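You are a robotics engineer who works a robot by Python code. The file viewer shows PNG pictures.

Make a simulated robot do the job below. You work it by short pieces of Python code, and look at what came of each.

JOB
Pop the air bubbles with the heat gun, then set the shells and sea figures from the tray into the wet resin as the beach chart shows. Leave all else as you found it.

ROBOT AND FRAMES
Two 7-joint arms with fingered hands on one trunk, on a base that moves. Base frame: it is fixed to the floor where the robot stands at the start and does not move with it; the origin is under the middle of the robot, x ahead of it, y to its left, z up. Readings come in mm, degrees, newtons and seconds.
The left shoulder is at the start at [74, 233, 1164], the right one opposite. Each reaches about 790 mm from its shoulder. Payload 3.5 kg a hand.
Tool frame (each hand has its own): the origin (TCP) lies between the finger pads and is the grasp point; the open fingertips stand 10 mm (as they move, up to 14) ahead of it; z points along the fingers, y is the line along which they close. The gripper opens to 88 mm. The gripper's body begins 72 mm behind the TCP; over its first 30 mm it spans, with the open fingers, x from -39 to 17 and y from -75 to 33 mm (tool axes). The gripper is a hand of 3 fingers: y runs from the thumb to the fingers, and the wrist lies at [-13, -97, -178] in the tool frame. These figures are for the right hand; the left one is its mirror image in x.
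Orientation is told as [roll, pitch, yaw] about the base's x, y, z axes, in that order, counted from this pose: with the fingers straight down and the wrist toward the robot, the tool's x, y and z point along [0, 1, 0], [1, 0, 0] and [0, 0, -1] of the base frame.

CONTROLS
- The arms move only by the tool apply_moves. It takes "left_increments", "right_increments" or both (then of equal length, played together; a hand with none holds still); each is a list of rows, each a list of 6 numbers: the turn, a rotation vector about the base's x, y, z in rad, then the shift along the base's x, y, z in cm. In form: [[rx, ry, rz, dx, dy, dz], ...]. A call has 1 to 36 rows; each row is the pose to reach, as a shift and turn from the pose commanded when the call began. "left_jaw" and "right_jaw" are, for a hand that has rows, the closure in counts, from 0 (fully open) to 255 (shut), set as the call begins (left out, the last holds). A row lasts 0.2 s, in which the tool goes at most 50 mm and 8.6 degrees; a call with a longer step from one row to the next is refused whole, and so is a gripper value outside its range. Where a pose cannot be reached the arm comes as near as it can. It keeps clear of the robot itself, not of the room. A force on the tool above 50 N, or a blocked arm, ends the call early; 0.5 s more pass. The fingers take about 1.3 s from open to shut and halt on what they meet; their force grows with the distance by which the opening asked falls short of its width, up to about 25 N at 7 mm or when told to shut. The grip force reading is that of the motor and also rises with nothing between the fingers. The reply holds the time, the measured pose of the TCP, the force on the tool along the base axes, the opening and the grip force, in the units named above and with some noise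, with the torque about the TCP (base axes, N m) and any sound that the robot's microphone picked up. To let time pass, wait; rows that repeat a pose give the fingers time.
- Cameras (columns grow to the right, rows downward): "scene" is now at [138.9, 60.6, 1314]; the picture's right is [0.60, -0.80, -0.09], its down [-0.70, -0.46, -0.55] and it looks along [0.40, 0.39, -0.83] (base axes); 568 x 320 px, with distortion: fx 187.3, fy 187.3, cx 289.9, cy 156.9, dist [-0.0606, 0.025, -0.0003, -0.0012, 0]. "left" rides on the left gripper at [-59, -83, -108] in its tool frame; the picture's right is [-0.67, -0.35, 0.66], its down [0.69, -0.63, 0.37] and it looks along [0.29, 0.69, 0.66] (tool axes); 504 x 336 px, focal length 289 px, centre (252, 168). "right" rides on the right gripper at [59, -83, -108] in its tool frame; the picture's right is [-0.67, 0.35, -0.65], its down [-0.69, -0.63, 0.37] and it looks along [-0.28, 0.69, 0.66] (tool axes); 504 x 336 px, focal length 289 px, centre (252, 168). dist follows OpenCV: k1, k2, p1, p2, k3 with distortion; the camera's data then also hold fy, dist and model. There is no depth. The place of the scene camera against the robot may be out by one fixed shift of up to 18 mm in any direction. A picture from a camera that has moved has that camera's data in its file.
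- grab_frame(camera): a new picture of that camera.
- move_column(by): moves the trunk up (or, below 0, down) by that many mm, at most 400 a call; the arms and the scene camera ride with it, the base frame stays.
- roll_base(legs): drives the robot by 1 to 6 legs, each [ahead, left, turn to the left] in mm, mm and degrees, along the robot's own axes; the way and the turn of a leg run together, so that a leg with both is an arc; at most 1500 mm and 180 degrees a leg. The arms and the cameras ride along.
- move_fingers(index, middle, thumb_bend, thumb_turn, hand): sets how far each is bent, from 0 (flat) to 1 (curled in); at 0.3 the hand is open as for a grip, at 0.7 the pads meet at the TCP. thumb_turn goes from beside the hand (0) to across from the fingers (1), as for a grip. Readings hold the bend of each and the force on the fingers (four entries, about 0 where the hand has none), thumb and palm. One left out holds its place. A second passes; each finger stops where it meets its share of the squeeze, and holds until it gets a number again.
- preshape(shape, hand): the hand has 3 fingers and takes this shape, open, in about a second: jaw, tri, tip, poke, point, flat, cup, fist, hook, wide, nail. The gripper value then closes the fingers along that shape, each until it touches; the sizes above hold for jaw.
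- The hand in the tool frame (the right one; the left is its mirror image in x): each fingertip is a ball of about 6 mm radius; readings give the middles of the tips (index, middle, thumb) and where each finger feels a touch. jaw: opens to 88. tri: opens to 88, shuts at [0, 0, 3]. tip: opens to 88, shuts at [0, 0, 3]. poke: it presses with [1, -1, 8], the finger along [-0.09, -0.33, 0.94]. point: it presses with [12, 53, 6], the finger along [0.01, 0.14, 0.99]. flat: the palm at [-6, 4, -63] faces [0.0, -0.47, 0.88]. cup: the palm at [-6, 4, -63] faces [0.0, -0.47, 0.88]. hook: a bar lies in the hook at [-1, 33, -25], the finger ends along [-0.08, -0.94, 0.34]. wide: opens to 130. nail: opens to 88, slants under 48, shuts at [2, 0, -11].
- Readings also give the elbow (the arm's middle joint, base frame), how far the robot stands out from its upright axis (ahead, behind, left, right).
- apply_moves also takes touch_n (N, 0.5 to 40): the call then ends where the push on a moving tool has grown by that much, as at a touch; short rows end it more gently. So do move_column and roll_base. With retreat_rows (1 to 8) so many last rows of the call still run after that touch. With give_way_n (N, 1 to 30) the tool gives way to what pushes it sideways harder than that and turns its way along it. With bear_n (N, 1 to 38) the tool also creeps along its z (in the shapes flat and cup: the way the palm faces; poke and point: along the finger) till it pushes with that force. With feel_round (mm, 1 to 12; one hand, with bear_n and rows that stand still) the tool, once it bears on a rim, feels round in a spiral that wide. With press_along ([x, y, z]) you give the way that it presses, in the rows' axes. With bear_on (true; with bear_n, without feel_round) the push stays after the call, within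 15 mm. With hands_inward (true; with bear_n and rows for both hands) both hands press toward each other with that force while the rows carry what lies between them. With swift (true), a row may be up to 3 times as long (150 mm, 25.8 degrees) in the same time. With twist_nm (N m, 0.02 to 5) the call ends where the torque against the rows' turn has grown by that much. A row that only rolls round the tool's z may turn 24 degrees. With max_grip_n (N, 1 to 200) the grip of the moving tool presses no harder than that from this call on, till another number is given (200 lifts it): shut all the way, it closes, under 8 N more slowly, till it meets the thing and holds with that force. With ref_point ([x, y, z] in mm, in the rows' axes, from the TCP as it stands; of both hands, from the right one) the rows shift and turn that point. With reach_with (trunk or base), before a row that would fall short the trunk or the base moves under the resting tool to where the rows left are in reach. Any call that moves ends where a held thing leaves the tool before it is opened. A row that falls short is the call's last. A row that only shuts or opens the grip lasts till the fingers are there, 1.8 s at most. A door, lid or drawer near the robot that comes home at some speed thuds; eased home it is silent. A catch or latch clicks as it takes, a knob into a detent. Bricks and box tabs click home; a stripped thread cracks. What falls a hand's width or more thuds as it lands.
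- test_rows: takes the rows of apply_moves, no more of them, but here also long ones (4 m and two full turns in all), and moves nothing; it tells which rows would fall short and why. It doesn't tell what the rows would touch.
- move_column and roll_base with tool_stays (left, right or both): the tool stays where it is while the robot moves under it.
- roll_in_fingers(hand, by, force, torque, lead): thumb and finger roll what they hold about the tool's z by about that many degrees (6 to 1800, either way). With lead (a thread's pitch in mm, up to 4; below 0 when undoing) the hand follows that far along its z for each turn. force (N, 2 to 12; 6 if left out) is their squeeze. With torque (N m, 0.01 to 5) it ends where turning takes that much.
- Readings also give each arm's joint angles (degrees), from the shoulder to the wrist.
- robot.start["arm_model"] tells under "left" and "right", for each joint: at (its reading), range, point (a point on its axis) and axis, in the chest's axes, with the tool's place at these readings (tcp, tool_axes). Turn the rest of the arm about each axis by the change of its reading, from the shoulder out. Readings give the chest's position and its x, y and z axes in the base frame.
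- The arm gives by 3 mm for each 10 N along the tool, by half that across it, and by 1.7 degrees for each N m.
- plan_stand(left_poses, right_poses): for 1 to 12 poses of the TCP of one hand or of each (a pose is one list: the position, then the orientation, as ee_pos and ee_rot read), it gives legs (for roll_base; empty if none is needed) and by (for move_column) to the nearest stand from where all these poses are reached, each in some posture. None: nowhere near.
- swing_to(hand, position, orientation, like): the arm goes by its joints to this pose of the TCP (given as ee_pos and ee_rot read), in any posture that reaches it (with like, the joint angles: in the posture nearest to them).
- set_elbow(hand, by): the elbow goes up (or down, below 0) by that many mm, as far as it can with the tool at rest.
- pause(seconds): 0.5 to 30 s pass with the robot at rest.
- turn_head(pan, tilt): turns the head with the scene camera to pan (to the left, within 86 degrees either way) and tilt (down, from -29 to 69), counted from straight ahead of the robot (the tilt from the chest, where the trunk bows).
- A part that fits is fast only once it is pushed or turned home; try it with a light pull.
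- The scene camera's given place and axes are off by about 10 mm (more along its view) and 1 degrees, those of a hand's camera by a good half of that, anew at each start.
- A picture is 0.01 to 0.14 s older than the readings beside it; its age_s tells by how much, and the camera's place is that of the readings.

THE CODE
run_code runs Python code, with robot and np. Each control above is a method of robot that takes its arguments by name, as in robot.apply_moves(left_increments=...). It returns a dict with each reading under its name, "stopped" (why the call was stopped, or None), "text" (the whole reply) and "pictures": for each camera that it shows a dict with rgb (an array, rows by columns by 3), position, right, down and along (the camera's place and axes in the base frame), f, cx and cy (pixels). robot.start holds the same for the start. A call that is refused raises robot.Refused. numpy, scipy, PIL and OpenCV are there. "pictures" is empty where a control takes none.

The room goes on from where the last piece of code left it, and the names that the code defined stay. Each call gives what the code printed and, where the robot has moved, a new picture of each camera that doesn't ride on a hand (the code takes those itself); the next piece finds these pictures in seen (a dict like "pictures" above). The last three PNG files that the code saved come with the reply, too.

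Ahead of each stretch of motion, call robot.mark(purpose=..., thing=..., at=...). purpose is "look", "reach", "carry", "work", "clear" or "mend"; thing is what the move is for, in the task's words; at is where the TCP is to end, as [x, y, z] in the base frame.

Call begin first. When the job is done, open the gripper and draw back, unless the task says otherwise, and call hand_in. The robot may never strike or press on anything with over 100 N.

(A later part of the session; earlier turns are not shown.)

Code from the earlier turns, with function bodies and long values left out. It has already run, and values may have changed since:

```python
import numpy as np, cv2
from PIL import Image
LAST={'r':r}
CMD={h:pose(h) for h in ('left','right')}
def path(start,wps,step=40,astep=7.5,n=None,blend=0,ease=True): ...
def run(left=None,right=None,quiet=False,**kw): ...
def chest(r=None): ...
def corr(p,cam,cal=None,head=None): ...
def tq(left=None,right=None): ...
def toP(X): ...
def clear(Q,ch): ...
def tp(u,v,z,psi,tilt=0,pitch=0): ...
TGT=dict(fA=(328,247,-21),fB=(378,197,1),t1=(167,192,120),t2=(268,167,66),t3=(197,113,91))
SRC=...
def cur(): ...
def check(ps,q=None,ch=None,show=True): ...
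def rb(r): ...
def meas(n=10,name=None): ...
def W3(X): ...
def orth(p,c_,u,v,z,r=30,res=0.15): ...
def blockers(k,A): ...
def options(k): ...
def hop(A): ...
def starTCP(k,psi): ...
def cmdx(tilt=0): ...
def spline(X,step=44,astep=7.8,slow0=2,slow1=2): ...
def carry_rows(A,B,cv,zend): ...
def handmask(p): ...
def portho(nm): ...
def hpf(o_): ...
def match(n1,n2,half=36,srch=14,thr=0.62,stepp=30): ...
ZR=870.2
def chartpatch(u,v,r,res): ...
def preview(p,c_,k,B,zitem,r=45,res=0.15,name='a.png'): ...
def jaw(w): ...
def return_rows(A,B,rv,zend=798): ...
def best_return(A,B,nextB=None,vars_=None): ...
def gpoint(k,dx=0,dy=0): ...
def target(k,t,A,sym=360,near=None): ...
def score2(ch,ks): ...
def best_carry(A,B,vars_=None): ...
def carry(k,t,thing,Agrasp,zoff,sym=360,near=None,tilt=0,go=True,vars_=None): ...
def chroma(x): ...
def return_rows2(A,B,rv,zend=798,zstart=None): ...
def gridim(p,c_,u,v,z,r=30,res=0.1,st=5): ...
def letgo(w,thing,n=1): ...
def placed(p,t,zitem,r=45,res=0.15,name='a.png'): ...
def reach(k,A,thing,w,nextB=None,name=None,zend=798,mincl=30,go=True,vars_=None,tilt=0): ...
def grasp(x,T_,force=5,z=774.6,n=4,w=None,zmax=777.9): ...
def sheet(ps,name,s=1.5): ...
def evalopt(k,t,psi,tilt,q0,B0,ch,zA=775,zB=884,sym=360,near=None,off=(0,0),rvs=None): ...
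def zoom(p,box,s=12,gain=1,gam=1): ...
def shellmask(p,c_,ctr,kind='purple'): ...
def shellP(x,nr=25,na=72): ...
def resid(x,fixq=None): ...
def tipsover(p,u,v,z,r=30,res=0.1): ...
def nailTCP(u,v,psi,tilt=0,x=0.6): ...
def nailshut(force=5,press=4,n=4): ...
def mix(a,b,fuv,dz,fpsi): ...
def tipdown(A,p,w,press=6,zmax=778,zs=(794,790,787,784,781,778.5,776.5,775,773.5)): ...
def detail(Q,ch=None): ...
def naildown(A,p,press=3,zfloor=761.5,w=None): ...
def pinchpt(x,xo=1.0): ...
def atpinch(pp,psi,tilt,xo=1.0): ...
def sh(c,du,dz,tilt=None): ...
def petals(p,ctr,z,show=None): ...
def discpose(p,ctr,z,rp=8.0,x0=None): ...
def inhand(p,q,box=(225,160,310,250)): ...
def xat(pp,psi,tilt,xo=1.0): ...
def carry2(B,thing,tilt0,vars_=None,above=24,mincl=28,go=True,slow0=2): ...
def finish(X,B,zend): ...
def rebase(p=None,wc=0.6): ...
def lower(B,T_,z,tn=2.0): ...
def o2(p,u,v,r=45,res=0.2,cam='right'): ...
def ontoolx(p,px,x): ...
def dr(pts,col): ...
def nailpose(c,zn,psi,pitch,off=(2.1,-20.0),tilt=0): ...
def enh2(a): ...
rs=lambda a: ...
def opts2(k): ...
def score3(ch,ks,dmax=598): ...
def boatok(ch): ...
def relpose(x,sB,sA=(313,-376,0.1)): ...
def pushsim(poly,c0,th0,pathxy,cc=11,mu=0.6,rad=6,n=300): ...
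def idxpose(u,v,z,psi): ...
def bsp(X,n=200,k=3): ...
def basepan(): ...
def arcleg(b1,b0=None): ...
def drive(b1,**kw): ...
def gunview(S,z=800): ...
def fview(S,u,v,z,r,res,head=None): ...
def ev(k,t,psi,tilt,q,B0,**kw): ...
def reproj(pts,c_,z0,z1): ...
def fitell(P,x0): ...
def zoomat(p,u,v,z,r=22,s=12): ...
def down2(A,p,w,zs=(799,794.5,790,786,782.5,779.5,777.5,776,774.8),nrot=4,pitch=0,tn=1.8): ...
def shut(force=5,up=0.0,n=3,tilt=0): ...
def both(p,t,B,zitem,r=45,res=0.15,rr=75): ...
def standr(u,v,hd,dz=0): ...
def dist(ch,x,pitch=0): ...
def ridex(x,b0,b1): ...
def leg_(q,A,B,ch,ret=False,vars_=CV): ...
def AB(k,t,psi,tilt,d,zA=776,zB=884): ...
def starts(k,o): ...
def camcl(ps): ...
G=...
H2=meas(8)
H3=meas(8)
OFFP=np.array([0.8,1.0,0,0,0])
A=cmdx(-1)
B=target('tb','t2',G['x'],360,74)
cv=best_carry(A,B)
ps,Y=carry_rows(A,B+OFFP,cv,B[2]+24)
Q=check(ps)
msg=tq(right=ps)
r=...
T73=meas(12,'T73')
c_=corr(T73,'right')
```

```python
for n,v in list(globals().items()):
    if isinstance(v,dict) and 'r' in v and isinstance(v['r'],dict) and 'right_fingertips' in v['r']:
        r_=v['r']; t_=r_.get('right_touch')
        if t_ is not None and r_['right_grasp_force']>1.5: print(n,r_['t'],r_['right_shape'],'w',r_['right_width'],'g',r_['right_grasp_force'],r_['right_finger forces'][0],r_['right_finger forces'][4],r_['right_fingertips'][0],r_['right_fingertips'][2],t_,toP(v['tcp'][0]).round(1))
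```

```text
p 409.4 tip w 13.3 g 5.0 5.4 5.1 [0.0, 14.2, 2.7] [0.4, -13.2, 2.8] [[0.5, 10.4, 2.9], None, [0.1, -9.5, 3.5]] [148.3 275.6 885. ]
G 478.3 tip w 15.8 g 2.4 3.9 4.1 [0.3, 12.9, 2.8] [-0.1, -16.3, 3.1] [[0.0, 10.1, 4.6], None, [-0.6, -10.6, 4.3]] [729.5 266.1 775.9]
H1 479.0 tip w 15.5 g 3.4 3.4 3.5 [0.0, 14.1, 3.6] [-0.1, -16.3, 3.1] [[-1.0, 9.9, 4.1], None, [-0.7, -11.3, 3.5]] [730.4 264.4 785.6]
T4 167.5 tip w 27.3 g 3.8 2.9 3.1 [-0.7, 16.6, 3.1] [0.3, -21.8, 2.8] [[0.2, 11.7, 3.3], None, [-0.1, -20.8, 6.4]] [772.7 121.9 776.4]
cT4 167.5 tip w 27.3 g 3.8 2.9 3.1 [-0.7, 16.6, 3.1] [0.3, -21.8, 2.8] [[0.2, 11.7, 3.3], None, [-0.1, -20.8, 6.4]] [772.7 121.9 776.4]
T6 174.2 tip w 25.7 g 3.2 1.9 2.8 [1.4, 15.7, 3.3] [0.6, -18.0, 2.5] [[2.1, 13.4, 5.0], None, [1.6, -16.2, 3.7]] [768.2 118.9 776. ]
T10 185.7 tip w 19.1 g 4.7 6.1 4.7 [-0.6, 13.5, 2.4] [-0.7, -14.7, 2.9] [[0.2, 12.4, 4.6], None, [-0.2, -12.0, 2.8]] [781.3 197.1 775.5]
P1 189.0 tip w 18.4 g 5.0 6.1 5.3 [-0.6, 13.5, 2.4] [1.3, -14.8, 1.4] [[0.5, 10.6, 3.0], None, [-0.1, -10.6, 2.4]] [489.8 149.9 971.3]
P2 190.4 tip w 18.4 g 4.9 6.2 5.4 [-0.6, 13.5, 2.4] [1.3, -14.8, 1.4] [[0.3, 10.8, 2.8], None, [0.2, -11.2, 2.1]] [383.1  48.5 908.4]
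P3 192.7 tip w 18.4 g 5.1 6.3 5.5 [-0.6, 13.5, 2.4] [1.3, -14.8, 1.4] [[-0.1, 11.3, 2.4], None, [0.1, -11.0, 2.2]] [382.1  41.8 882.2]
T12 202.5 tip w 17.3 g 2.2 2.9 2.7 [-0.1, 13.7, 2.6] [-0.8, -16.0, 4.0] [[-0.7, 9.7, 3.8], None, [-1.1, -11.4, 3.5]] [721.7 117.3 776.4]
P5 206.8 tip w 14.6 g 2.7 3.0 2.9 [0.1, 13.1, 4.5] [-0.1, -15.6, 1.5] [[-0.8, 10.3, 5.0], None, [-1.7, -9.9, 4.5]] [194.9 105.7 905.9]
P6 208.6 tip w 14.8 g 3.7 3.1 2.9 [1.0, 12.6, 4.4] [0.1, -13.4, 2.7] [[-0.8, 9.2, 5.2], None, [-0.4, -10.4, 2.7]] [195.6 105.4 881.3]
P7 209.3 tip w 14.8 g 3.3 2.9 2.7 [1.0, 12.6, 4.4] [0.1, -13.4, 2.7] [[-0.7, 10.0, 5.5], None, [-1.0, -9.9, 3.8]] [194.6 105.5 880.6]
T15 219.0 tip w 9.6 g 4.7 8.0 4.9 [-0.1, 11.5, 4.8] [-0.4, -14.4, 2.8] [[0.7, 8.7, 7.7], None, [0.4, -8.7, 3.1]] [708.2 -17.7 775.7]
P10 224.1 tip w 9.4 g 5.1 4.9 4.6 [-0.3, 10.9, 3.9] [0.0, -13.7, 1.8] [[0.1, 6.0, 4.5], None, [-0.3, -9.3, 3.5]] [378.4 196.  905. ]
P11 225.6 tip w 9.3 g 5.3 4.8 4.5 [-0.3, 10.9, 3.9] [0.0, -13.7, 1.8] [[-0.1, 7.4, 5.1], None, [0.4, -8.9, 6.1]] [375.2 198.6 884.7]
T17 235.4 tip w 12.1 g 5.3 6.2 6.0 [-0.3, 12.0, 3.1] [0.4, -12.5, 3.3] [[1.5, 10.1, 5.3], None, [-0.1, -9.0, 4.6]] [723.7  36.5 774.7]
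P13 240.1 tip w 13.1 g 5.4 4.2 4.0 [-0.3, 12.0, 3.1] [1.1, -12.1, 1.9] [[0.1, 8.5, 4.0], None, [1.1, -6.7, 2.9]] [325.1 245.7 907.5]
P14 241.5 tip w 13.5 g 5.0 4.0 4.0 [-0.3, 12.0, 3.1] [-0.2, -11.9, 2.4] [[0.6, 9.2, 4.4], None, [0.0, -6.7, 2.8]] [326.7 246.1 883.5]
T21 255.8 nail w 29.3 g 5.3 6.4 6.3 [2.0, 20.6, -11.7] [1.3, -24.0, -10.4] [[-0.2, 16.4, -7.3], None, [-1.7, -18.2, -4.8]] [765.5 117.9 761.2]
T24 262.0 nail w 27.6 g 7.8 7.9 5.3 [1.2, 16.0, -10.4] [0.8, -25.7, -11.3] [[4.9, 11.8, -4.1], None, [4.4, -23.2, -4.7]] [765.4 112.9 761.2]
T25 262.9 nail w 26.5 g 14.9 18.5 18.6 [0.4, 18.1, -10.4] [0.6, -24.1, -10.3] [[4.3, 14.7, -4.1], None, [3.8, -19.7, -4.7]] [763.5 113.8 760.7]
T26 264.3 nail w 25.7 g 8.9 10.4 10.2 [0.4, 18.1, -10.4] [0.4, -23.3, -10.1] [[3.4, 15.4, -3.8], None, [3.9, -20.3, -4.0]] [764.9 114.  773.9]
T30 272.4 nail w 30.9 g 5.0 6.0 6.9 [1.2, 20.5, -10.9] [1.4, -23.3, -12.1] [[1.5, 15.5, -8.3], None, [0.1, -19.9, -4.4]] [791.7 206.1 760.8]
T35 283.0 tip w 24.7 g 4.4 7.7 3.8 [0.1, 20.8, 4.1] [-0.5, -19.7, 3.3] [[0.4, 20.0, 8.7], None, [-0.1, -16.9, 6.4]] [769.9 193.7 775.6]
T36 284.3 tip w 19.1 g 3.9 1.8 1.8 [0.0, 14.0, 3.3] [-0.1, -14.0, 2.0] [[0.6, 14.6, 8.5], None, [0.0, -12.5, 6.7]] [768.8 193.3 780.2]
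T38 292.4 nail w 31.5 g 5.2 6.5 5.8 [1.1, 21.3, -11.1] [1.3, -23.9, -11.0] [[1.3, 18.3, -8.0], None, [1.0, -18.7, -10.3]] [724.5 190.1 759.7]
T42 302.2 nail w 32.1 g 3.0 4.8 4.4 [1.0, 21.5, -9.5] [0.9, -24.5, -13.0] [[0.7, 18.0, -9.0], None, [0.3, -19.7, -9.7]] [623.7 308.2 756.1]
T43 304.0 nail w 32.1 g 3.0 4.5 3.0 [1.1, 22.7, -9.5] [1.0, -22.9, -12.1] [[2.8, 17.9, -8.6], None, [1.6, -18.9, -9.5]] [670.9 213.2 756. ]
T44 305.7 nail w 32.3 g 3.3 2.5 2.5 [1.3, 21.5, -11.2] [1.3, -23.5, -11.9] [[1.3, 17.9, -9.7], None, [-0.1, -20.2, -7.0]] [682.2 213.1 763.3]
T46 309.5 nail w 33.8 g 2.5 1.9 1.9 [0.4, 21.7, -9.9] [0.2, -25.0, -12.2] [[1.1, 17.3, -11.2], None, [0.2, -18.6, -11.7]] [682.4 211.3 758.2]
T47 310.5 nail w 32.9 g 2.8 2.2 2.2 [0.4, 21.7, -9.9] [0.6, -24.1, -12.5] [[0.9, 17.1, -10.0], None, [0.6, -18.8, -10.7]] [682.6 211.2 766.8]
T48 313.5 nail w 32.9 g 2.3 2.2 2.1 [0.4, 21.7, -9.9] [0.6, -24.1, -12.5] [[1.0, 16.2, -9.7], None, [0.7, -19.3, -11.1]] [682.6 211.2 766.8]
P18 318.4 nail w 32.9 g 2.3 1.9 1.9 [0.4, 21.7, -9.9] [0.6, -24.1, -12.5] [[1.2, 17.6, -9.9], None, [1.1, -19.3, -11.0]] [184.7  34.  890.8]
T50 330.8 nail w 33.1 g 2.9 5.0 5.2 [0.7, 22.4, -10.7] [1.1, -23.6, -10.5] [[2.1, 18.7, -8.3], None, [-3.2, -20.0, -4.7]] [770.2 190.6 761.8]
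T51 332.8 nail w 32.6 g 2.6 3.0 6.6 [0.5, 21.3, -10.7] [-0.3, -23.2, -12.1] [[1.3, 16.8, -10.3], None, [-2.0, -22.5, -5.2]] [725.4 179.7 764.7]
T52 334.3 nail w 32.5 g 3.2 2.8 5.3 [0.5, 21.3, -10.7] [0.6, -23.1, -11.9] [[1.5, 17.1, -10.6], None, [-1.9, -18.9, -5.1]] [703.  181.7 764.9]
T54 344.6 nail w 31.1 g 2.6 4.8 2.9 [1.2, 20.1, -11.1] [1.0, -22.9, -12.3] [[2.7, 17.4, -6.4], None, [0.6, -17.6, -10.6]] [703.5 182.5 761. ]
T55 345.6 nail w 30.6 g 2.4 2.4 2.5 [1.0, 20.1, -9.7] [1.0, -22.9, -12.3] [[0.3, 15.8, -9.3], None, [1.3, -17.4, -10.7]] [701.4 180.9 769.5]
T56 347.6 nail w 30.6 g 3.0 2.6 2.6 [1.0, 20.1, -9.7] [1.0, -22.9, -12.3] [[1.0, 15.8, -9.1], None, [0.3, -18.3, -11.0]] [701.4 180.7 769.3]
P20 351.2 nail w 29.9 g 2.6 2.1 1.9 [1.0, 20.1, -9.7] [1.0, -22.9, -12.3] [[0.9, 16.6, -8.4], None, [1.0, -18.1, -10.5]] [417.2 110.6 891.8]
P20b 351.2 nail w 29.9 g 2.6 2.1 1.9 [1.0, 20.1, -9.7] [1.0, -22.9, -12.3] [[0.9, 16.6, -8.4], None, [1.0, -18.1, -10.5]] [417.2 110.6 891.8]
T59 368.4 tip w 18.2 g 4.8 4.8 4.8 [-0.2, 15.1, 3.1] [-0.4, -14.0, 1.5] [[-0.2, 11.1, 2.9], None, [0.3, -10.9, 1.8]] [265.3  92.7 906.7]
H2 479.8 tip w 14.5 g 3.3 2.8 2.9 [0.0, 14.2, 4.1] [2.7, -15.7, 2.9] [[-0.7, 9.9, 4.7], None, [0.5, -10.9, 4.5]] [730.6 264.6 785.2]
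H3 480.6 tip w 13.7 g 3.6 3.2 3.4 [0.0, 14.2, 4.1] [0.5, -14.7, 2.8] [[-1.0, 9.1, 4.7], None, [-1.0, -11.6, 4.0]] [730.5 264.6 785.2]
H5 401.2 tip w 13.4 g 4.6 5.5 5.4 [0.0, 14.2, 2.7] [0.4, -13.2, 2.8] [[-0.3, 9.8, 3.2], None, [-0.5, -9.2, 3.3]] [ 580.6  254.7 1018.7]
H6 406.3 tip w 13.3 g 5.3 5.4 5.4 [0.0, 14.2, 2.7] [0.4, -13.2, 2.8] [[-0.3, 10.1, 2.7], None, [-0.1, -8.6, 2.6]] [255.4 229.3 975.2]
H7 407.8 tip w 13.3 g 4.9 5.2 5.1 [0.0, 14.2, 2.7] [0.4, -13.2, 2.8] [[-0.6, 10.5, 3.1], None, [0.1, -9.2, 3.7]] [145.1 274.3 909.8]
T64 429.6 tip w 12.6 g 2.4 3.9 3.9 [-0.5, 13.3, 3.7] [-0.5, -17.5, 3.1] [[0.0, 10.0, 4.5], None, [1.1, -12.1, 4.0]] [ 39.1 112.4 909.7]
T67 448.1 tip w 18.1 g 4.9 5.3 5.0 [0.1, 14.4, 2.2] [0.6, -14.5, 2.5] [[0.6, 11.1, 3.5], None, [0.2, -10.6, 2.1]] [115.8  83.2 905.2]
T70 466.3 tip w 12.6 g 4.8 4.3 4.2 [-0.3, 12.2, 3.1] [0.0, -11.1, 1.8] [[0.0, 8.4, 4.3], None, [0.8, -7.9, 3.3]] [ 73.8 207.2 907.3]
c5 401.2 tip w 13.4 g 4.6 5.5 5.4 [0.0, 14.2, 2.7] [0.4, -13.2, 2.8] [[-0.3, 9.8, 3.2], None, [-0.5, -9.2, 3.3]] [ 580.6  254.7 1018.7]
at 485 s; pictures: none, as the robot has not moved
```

```python
SRC['tb']=(425.5,201.3,10)
g=gpoint('tb',-3.0); A=np.r_[nailTCP(g[0],g[1],10),864,10,0]; print(A)
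robot.mark(purpose='mend',thing='turtle',at=tp(*A)[0].round().tolist())
r=robot.preshape(shape='nail',hand='right'); LAST['r']=r; rb(r)
CMD['right']=(T73['tcp'][0],CMD['right'][1]); c0=cmdx(-1); E=A.copy(); E[2]=888
ps,Y=spline(bsp([c0,0.5*(c0+E)+[8,4,8,-6,0],E+[0,0,18,0,0],E]),step=30); Q=check(ps); msg=tq(right=ps); print(msg)
if msg.startswith('every') and clear(Q,chest()).min()>25:
    r=run(right=ps,right_jaw=jaw(30),quiet=True); rb(r); T74=meas(10,'T74'); print(toP(T74['tcp'][0]).round(1))
    Image.fromarray(np.hstack([tipsover(T74,425,201,ZR+4.5,r=32,res=0.1),gridim(T73,corr(T73,'right'),425,201,ZR+4.5,r=32,res=0.1)])).save('a.png'); Image.fromarray(T74['rgb']).resize((1008,672)).save('b.png')
```

```text
[423.13646139 200.88324437 864.          10.           0.        ]
t 485.7 None at [387.8 185.1 965.6  41.5] rot [-1.0, 0.6, 52.2] F [0.3, 0.0, -0.1] w 78.3 g 0.0 ff [0.0, 0.0, 0.0, 0.1, 0.0, 0.0] 
  tips [0.5, 45.0, 3.2] [-0.1, -48.2, 1.5] q [100. 100. -86. 124.  90. -69.  78.]
n 7 err 0.0 cl {'panel': 64} mar 18 q4 dq 10 end [ 93.  94. -93. 125.  77. -83. 123.]
every row is in reach
t 487.7 None at [421.8 204.1 886.7   9.9] rot [0.0, 0.5, 20.6] F [0.4, -0.2, 1.1] w 29.1 g 0.0 ff [0.0, 0.1, 0.0, 0.0, 0.0, 0.0] 
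  tips [1.2, 20.4, -10.2] [2.1, -22.1, -10.7] q [ 91.  94. -91. 124.  78. -83. 122.]
[421.8 202.9 885.2]
[array([417.1, 222.9, 129.5]), array([423.5, 180.9, 130.4])]
at 488 s; pictures: scene, a.png, b.png
```

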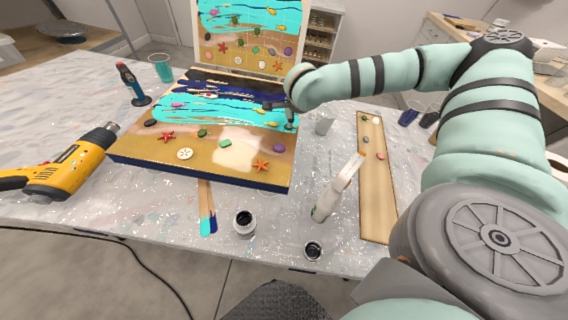

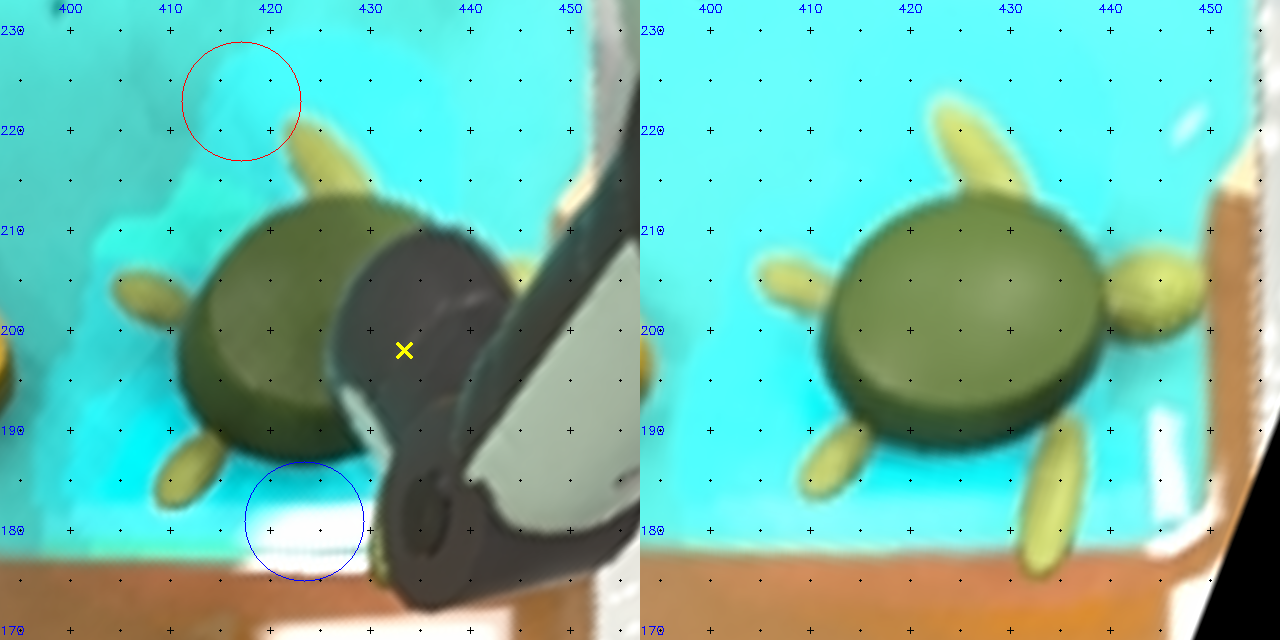

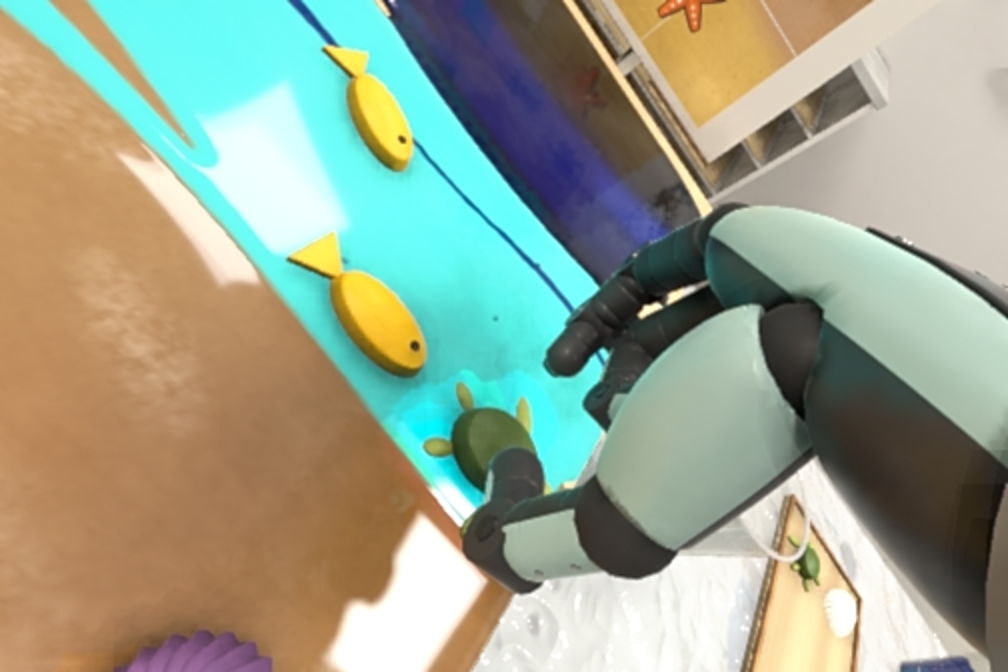

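```python
SRC['tb']=(426,202.5,10.5)
A=np.array([423.1,202.5,864,10.5,0.])
r=down2(A,T74,26,zs=(881,876.5,872.5,869.5,867.3,865.7,864.5,863.5),tn=1.3)
p=meas(8); print(toP(p['tcp'][0]).round(1))
Image.fromarray(tipsover(p,425,201,ZR+4.5,r=32,res=0.1)).save('a.png'); Image.fromarray(p['rgb'][120:300,160:360]).resize((800,720),Image.BICUBIC).save('b.png')
```

```text
n 8 err 0.0 cl {'panel': 40} mar 20 q4 dq 2 end [ 88.  92. -92. 124.  73. -81. 124.]
t 489.5 None at [424.3 200.9 865.9  10. ] rot [0.1, 0.5, 20.7] F [-0.3, -1.2, -0.5] w 25.6 g 0.1 ff [0.1, 0.1, 0.0, 0.0, 0.0, 0.0] 
  tips [1.3, 18.8, -10.8] [1.4, -19.0, -11.3] q [ 89.  93. -92. 124.  74. -81. 124.]
[424.5 200.6 865.6]
[array([420. , 219. , 110.5]), array([426.3, 181.7, 111.3])]
at 490 s; pictures: scene, a.png, b.png
```

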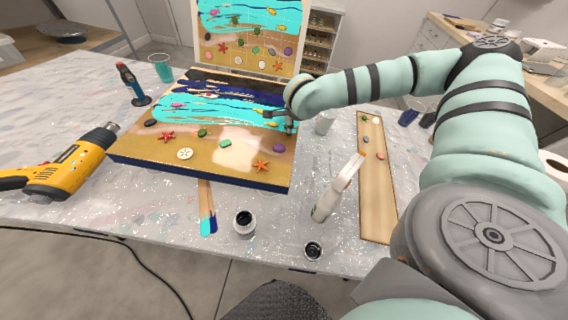

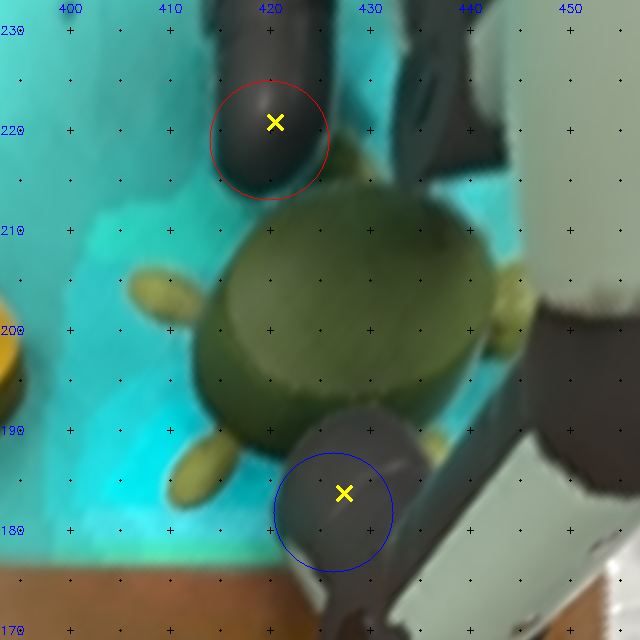

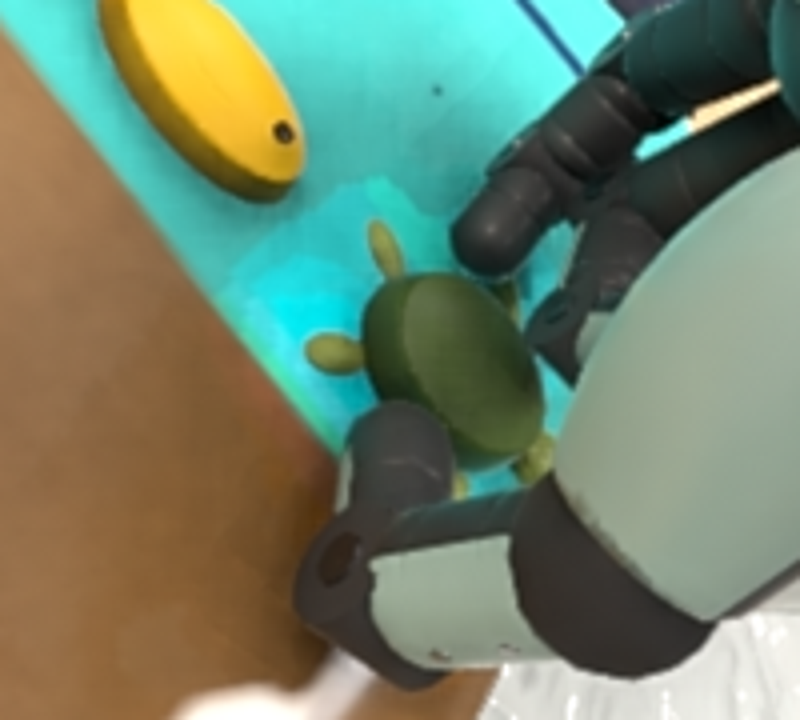

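```python
p_,R_=CMD['right']; d=W3([-0.6,1.0,0])-W3([0,0,0])
r=run(right=[(p_+d+[0,0,-z_],R_) for z_ in (1.0,1.8,2.6,3.3,4.0)],touch_n=1.3,quiet=True); rb(r)
p=meas(6); print(toP(p['tcp'][0]).round(1))
if r['stopped']:
    G=shut(3,tilt=0)
    Image.fromarray(tipsover(G,425,201,ZR+4.5,r=32,res=0.1)).save('a.png'); Image.fromarray(G['rgb'][120:300,160:360]).resize((800,720),Image.BICUBIC).save('b.png')
```

```text
resync right
t 490.4 stopped in row 2 (right hand): the force on the tool changed by as much as was asked; the commanded pose now lies on the row's line, as far along as the tool got at [424.6 202.8 867.4  10. ] rot [0.0, 0.5, 20.7] F [1.3, 0.4, 0.5] w 25.5 g 0.1 ff [0.4, 0.1, 0.0, 0.1, 0.1, 0.0] 
  tips [0.6, 19.6, -9.5] [1.4, -19.0, -11.3] q [ 89.  93. -92. 124.  74. -81. 124.]
  >> right_touch: [[4.1, 15.6, -3.5], -, -]
[422.8 201.1 865.3]
t 491.6 None at [424.6 202.7 867.3  10. ] rot [0.0, 0.5, 20.7] F [-0.5, -0.4, 0.6] w 18.0 g 2.9 ff [3.8, 0.0, 0.0, 0.1, 3.9, 0.0] 
  tips [2.1, 14.0, -10.1] [1.7, -16.6, -12.3] q [ 89.  93. -92. 124.  74. -81. 124.]
  >> right_touch: [[1.7, 10.0, -8.4], -, [0.6, -12.0, -8.8]]
[423.7 201.8 866.2  10.    0. ]
[array([418.3, 214.5, 109.4]), array([423.9, 184.5, 111.9])]
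at 492 s; pictures: scene, a.png, b.png
```

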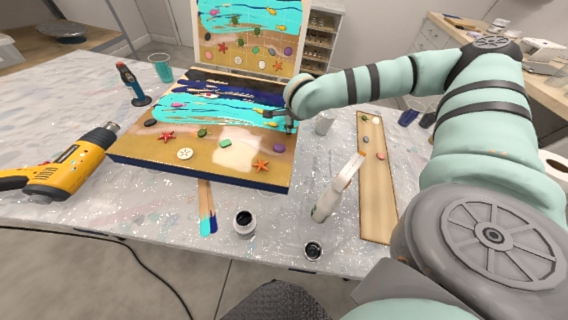

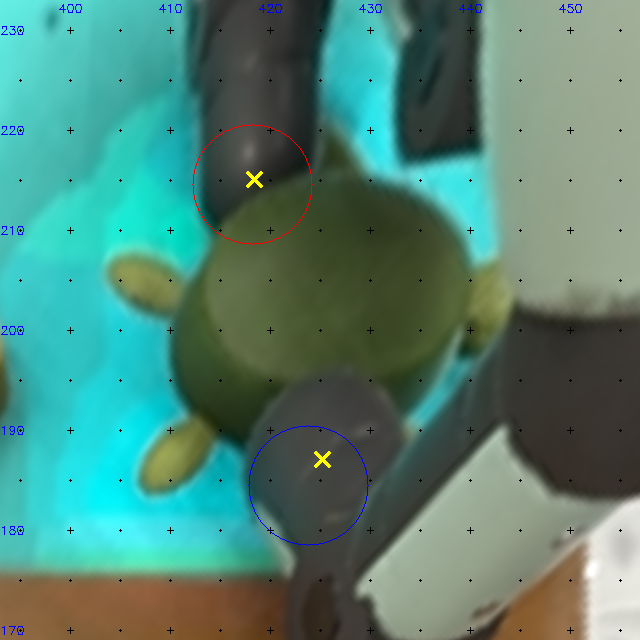

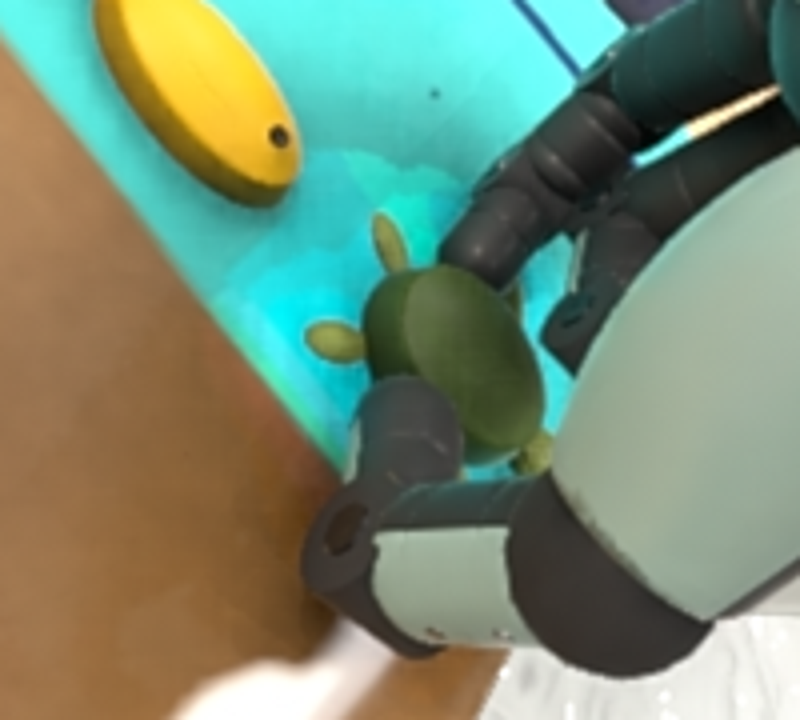

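```python
c0=cmdx(0); x=c0.copy(); x[2]=c0[2]-0.8
r=run(right=[tp(*x,-1.5),tp(*x,-2.8),tp(*x,-2.8)],right_jaw=jaw(25),bear_n=3.5,press_along=[0,0,-1],quiet=True); rb(r)
G=nailshut(force=3,press=3.5,n=3); G['x']=np.r_[0.5*(toP(G['tcp'][0])+cur()[:3]),c0[3],0]; print(G['x'])
Image.fromarray(tipsover(G,425,201,ZR+4.5,r=32,res=0.1)).save('a.png'); Image.fromarray(G['rgb'][120:300,160:360]).resize((800,720),Image.BICUBIC).save('b.png')
```

```text
t 492.7 None at [423.6 202.  864.9  10.5] rot [-0.2, -3.0, 21.2] F [1.0, 0.0, 0.9] w 24.7 g 0.0 ff [0.1, 0.0, 0.0, 0.0, 0.7, 0.0] 
  tips [2.6, 16.4, -10.2] [2.3, -20.7, -12.5] q [ 88.  93. -92. 126.  69. -83. 128.]
  >> right_touch: [-, -, [1.2, -19.6, -5.6]]
t 495.1 None at [424.3 201.8 863.   10.5] rot [-0.2, -3.0, 21.2] F [-1.6, 0.5, 3.4] w 14.8 g 3.1 ff [3.9, 0.1, 0.0, 0.1, 4.4, 0.1] 
  tips [1.6, 12.0, -10.0] [1.4, -15.3, -12.0] q [ 87.  93. -92. 126.  69. -83. 128.]
  >> right_touch: [[-0.7, 9.4, -6.0], -, [1.0, -13.6, -9.3]]
['right_mean force: [-0.1, 0.17, 2.38]', 'right_bend: [0.73, 0.97, 0.5, 1.0]']
[423.6 202.8 862.1]
[423.93751979 202.31208526 862.53866282  10.           0.        ]
[array([420. , 213.7, 107. ]), array([425.1, 186.9, 107.5])]
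at 495 s; pictures: scene, a.png, b.png
```

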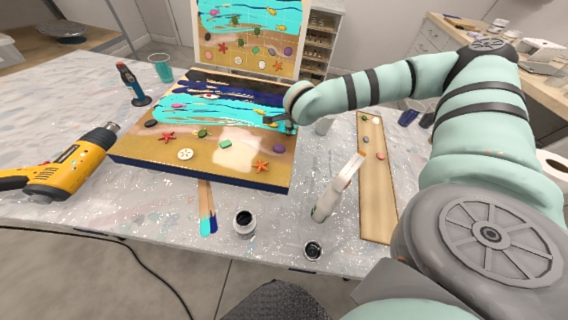

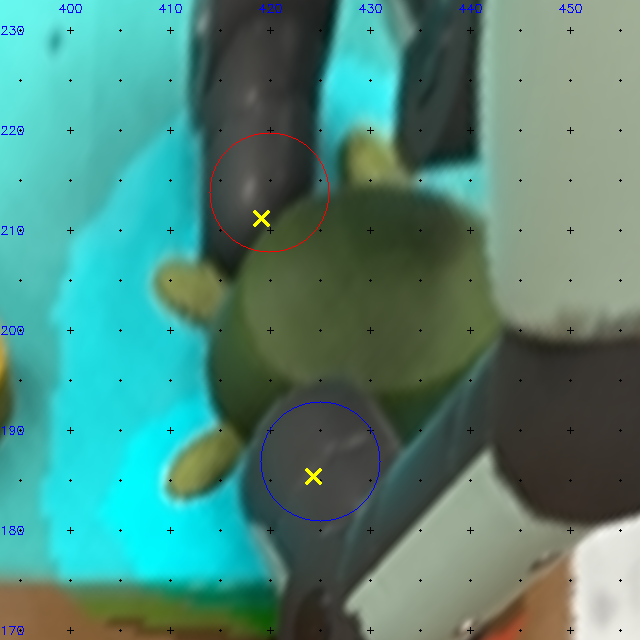

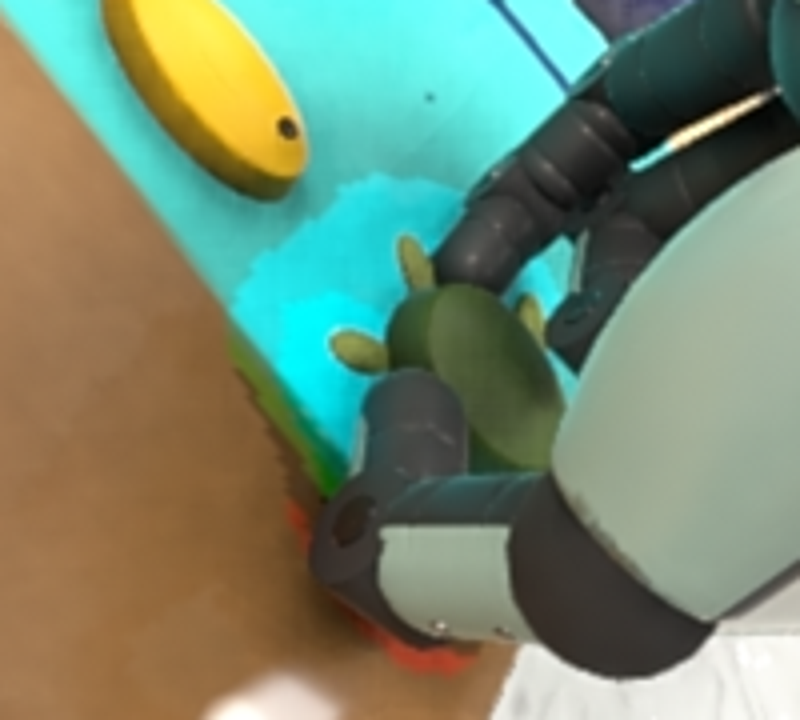

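```python
c1=cmdx(0); x=np.r_[G['x'][:2],862.5,c0[3],0]; x[:2]=c1[:2]; print(c1)
ps=[tp(*(x+[0,0,dz,0,0]),-2.8) for dz in (3,7,11.5)]
r=run(right=ps,quiet=True); rb(r); H1=meas(8); print(toP(H1['tcp'][0]).round(1))
Image.fromarray(inhand(G,H1,(225,160,315,255))).save('a.png'); Image.fromarray(H1['rgb']).resize((1008,672)).save('b.png')
```

```text
[424.63370331 202.78557152 866.6         10.           0.        ]
t 496.0 None at [425.1 202.3 868.5  10.3] rot [-0.2, -3.1, 21.0] F [1.0, 0.8, -0.1] w 14.3 g 2.3 ff [3.0, 0.0, 0.0, 0.0, 2.4, 0.0] 
  tips [1.6, 12.0, -10.0] [1.4, -15.3, -12.0] q [ 88.  93. -92. 126.  70. -84. 128.]
  >> right_touch: [[0.0, 8.6, -6.3], -, [0.2, -12.5, -10.8]]
[424.3 202.  867.8]
at 496 s; pictures: scene, a.png, b.png
```

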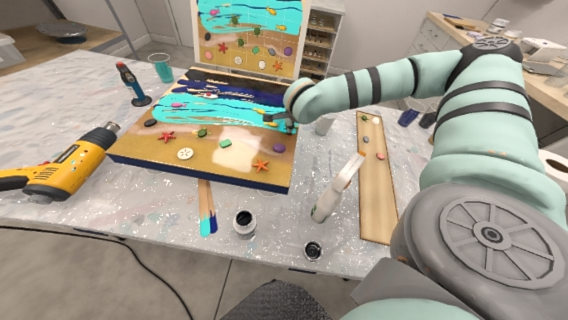

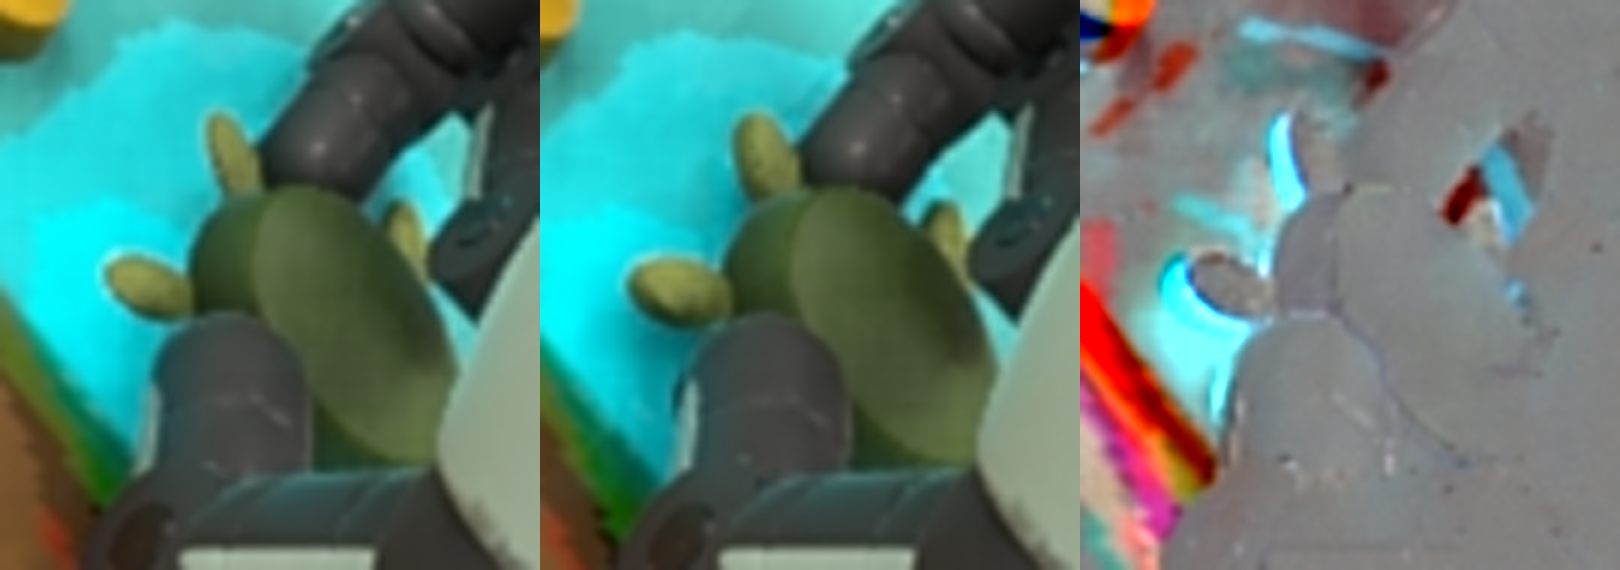

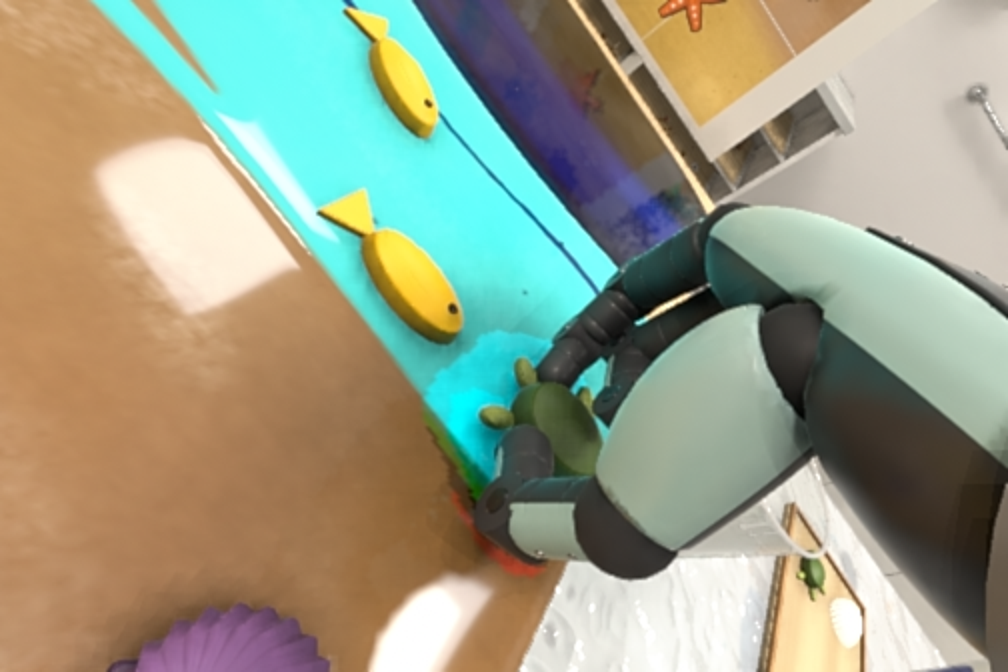

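```python
rebase(H1); c1=cmdx(0); c1[3]=10.3
robot.mark(purpose='carry',thing='turtle',at=tp(263.4,162.2,869,72.5)[0].round().tolist())
B=np.array([263.4,162.2,869.2,72.5,0]); E=B+OFFP; E[2]=885
X=bsp([c1,c1+[0,0,22,0,0],c1+[-15,-6,27,4,0],[340,175,897,45,0],E+[10,2,8,0,0],E]); ps,Y=spline(X,step=30,astep=7,slow0=3); ps=[tp(*y,-2.8) for y in Y]; print(Y.round())
Q=check(ps); msg=tq(right=ps); print(msg)
if msg.startswith('every') and clear(Q,chest()).min()>25:
    r=run(right=ps,quiet=True); rb(r); T75=meas(8); c_=corr(T75,'right'); print(toP(T75['tcp'][0]).round(1))
    def preview2(p,k,B,zplane,pitch=0,r=45,res=0.15,name='a.png'):
        c_=corr(p,'right'); P0_,R0_=p['tcp']; P1_,R1_=tp(*B,pitch); dR=R1_@R0_.T; c2=dict(c_); c2['position']=P1_+dR@(c_['position']-P0_)
        for a in ('right','down','along'): c2[a]=dR@c_[a]
        u,v=TGT[k][:2]; a=orth(p,c2,u,v,zplane,r,res); b=chartpatch(u,v,r,res); im=np.clip(np.hstack([a,0.5*a+0.5*b]),0,255).astype(np.uint8); Image.fromarray(im).save(name)
    preview2(T75,'t2',B,B[2]+4+3,-2.8); Image.fromarray(inhand(H1,T75,(225,160,315,255))).save('b.png')
```

```text
[[425. 202. 872.  10.   0.]
 [423. 201. 883.  11.   0.]
 [410. 197. 893.  15.   0.]
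 [394. 192. 895.  22.   0.]
 [378. 187. 896.  28.   0.]
 [363. 183. 896.  35.   0.]
 [348. 179. 896.  41.   0.]
 [332. 175. 896.  48.   0.]
 [317. 172. 895.  55.   0.]
 [301. 169. 894.  61.   0.]
 [283. 167. 892.  68.   0.]
 [270. 164. 888.  72.   0.]
 [264. 163. 885.  72.   0.]]
n 13 err 0.0 cl {'panel': 48} mar 18 q4 dq 11 end [ 91.  77. -88. 106.  84. -42.  44.]
every row is in reach
t 499.1 None at [263.6 163.4 886.6  72.5] rot [0.2, -2.8, 83.2] F [0.6, -0.7, 0.1] w 12.8 g 3.4 ff [3.8, 0.0, 0.1, 0.1, 2.6, 0.0] 
  tips [3.4, 11.0, -9.5] [1.2, -16.3, -10.5] q [ 90.  78. -87. 106.  84. -42.  44.]
  >> right_touch: [[1.7, 8.8, -5.6], -, [0.0, -12.5, -10.4]]
[263.1 162.9 884.6]
at 499 s; pictures: scene, a.png, b.png
```

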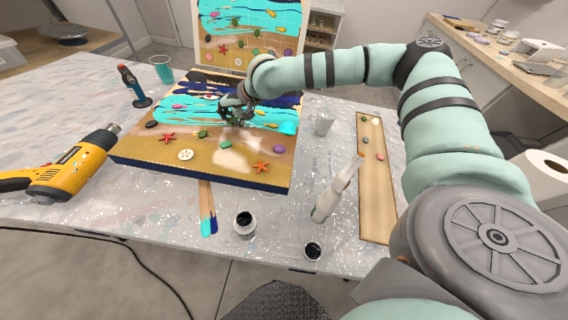

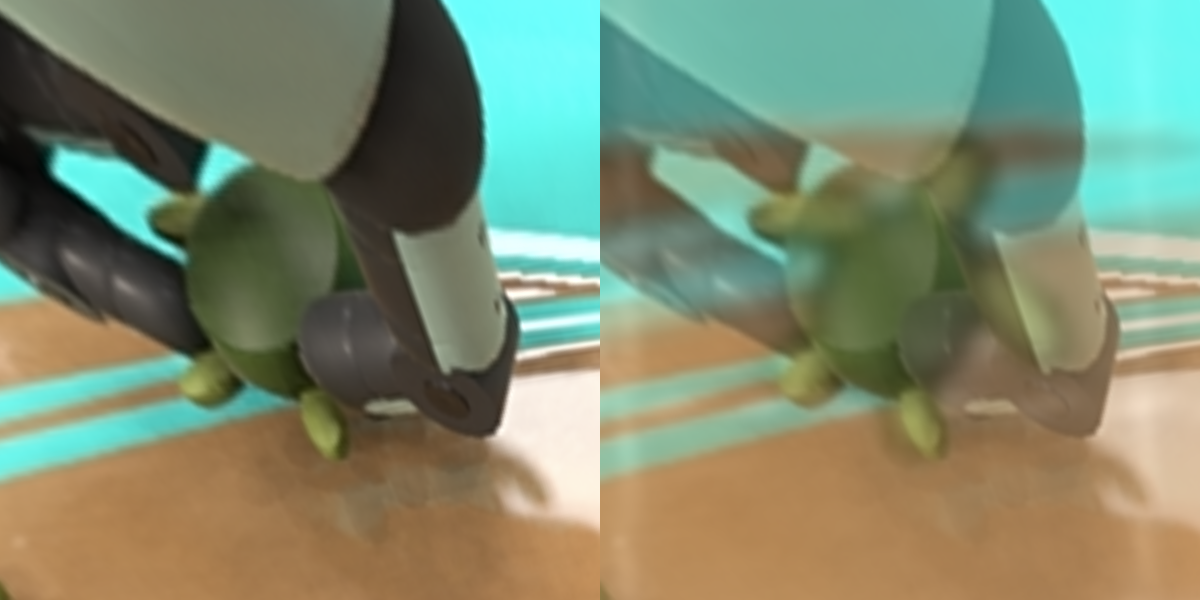

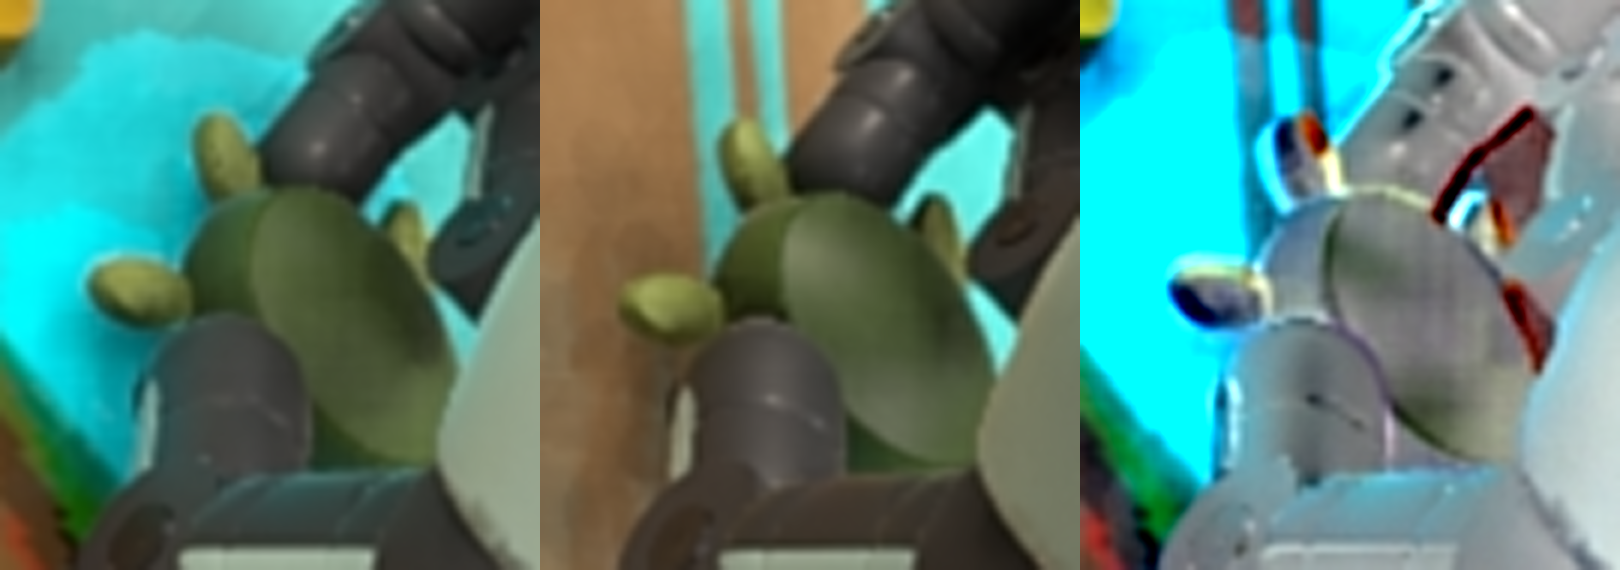

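```python
def lower2(B,T_,z,pitch=0,tn=2.0):
    rebase(T_); x=np.array(B,float)+OFFP; x[2]=z; pre=x.copy(); pre[2]=z+7
    r=run(right=path(CMD['right'],[tp(*pre,pitch),tp(*x,pitch)],step=5,ease=False),touch_n=tn,quiet=True); rb(r)
    p=meas(4); zz=0.6*toP(p['tcp'][0])[2]+0.4*cur()[2]; print('z',round(zz,1),toP(p['tcp'][0]).round(1)); return zz
B[3]=69; B[:2]+=[-0.5,0.5]
z=lower2(B,T75,869.0,-2.8)
if 867.8<z<871.5:
    T76=letgo(28,'turtle'); placed(T76,'t2',2); Image.fromarray(T76['rgb']).resize((1008,672)).save('b.png')
```

```text
t 500.3 None at [262.8 164.2 869.7  69.3] rot [0.0, -3.0, 80.0] F [0.8, 0.0, 0.3] w 12.8 g 3.2 ff [3.8, 0.0, 0.0, 0.0, 2.7, 0.0] 
  tips [3.4, 11.0, -9.5] [1.2, -16.3, -10.5] q [ 88.  76. -87. 106.  77. -43.  52.]
  >> right_touch: [[2.3, 7.5, -6.0], -, [-0.7, -13.3, -10.4]]
z 869.0 [263.1 164.1 868.6]
t 501.5 None at [263.  164.2 869.8  69.3] rot [-0.1, -3.0, 80.0] F [-0.1, 0.7, 0.0] w 28.1 g 0.0 ff [0.1, 0.0, 0.0, 0.0, 0.1, 0.1] 
  tips [1.8, 19.8, -10.6] [0.9, -20.5, -11.0] q [ 88.  76. -87. 106.  77. -43.  52.]
at 502 s; pictures: scene, a.png, b.png
```

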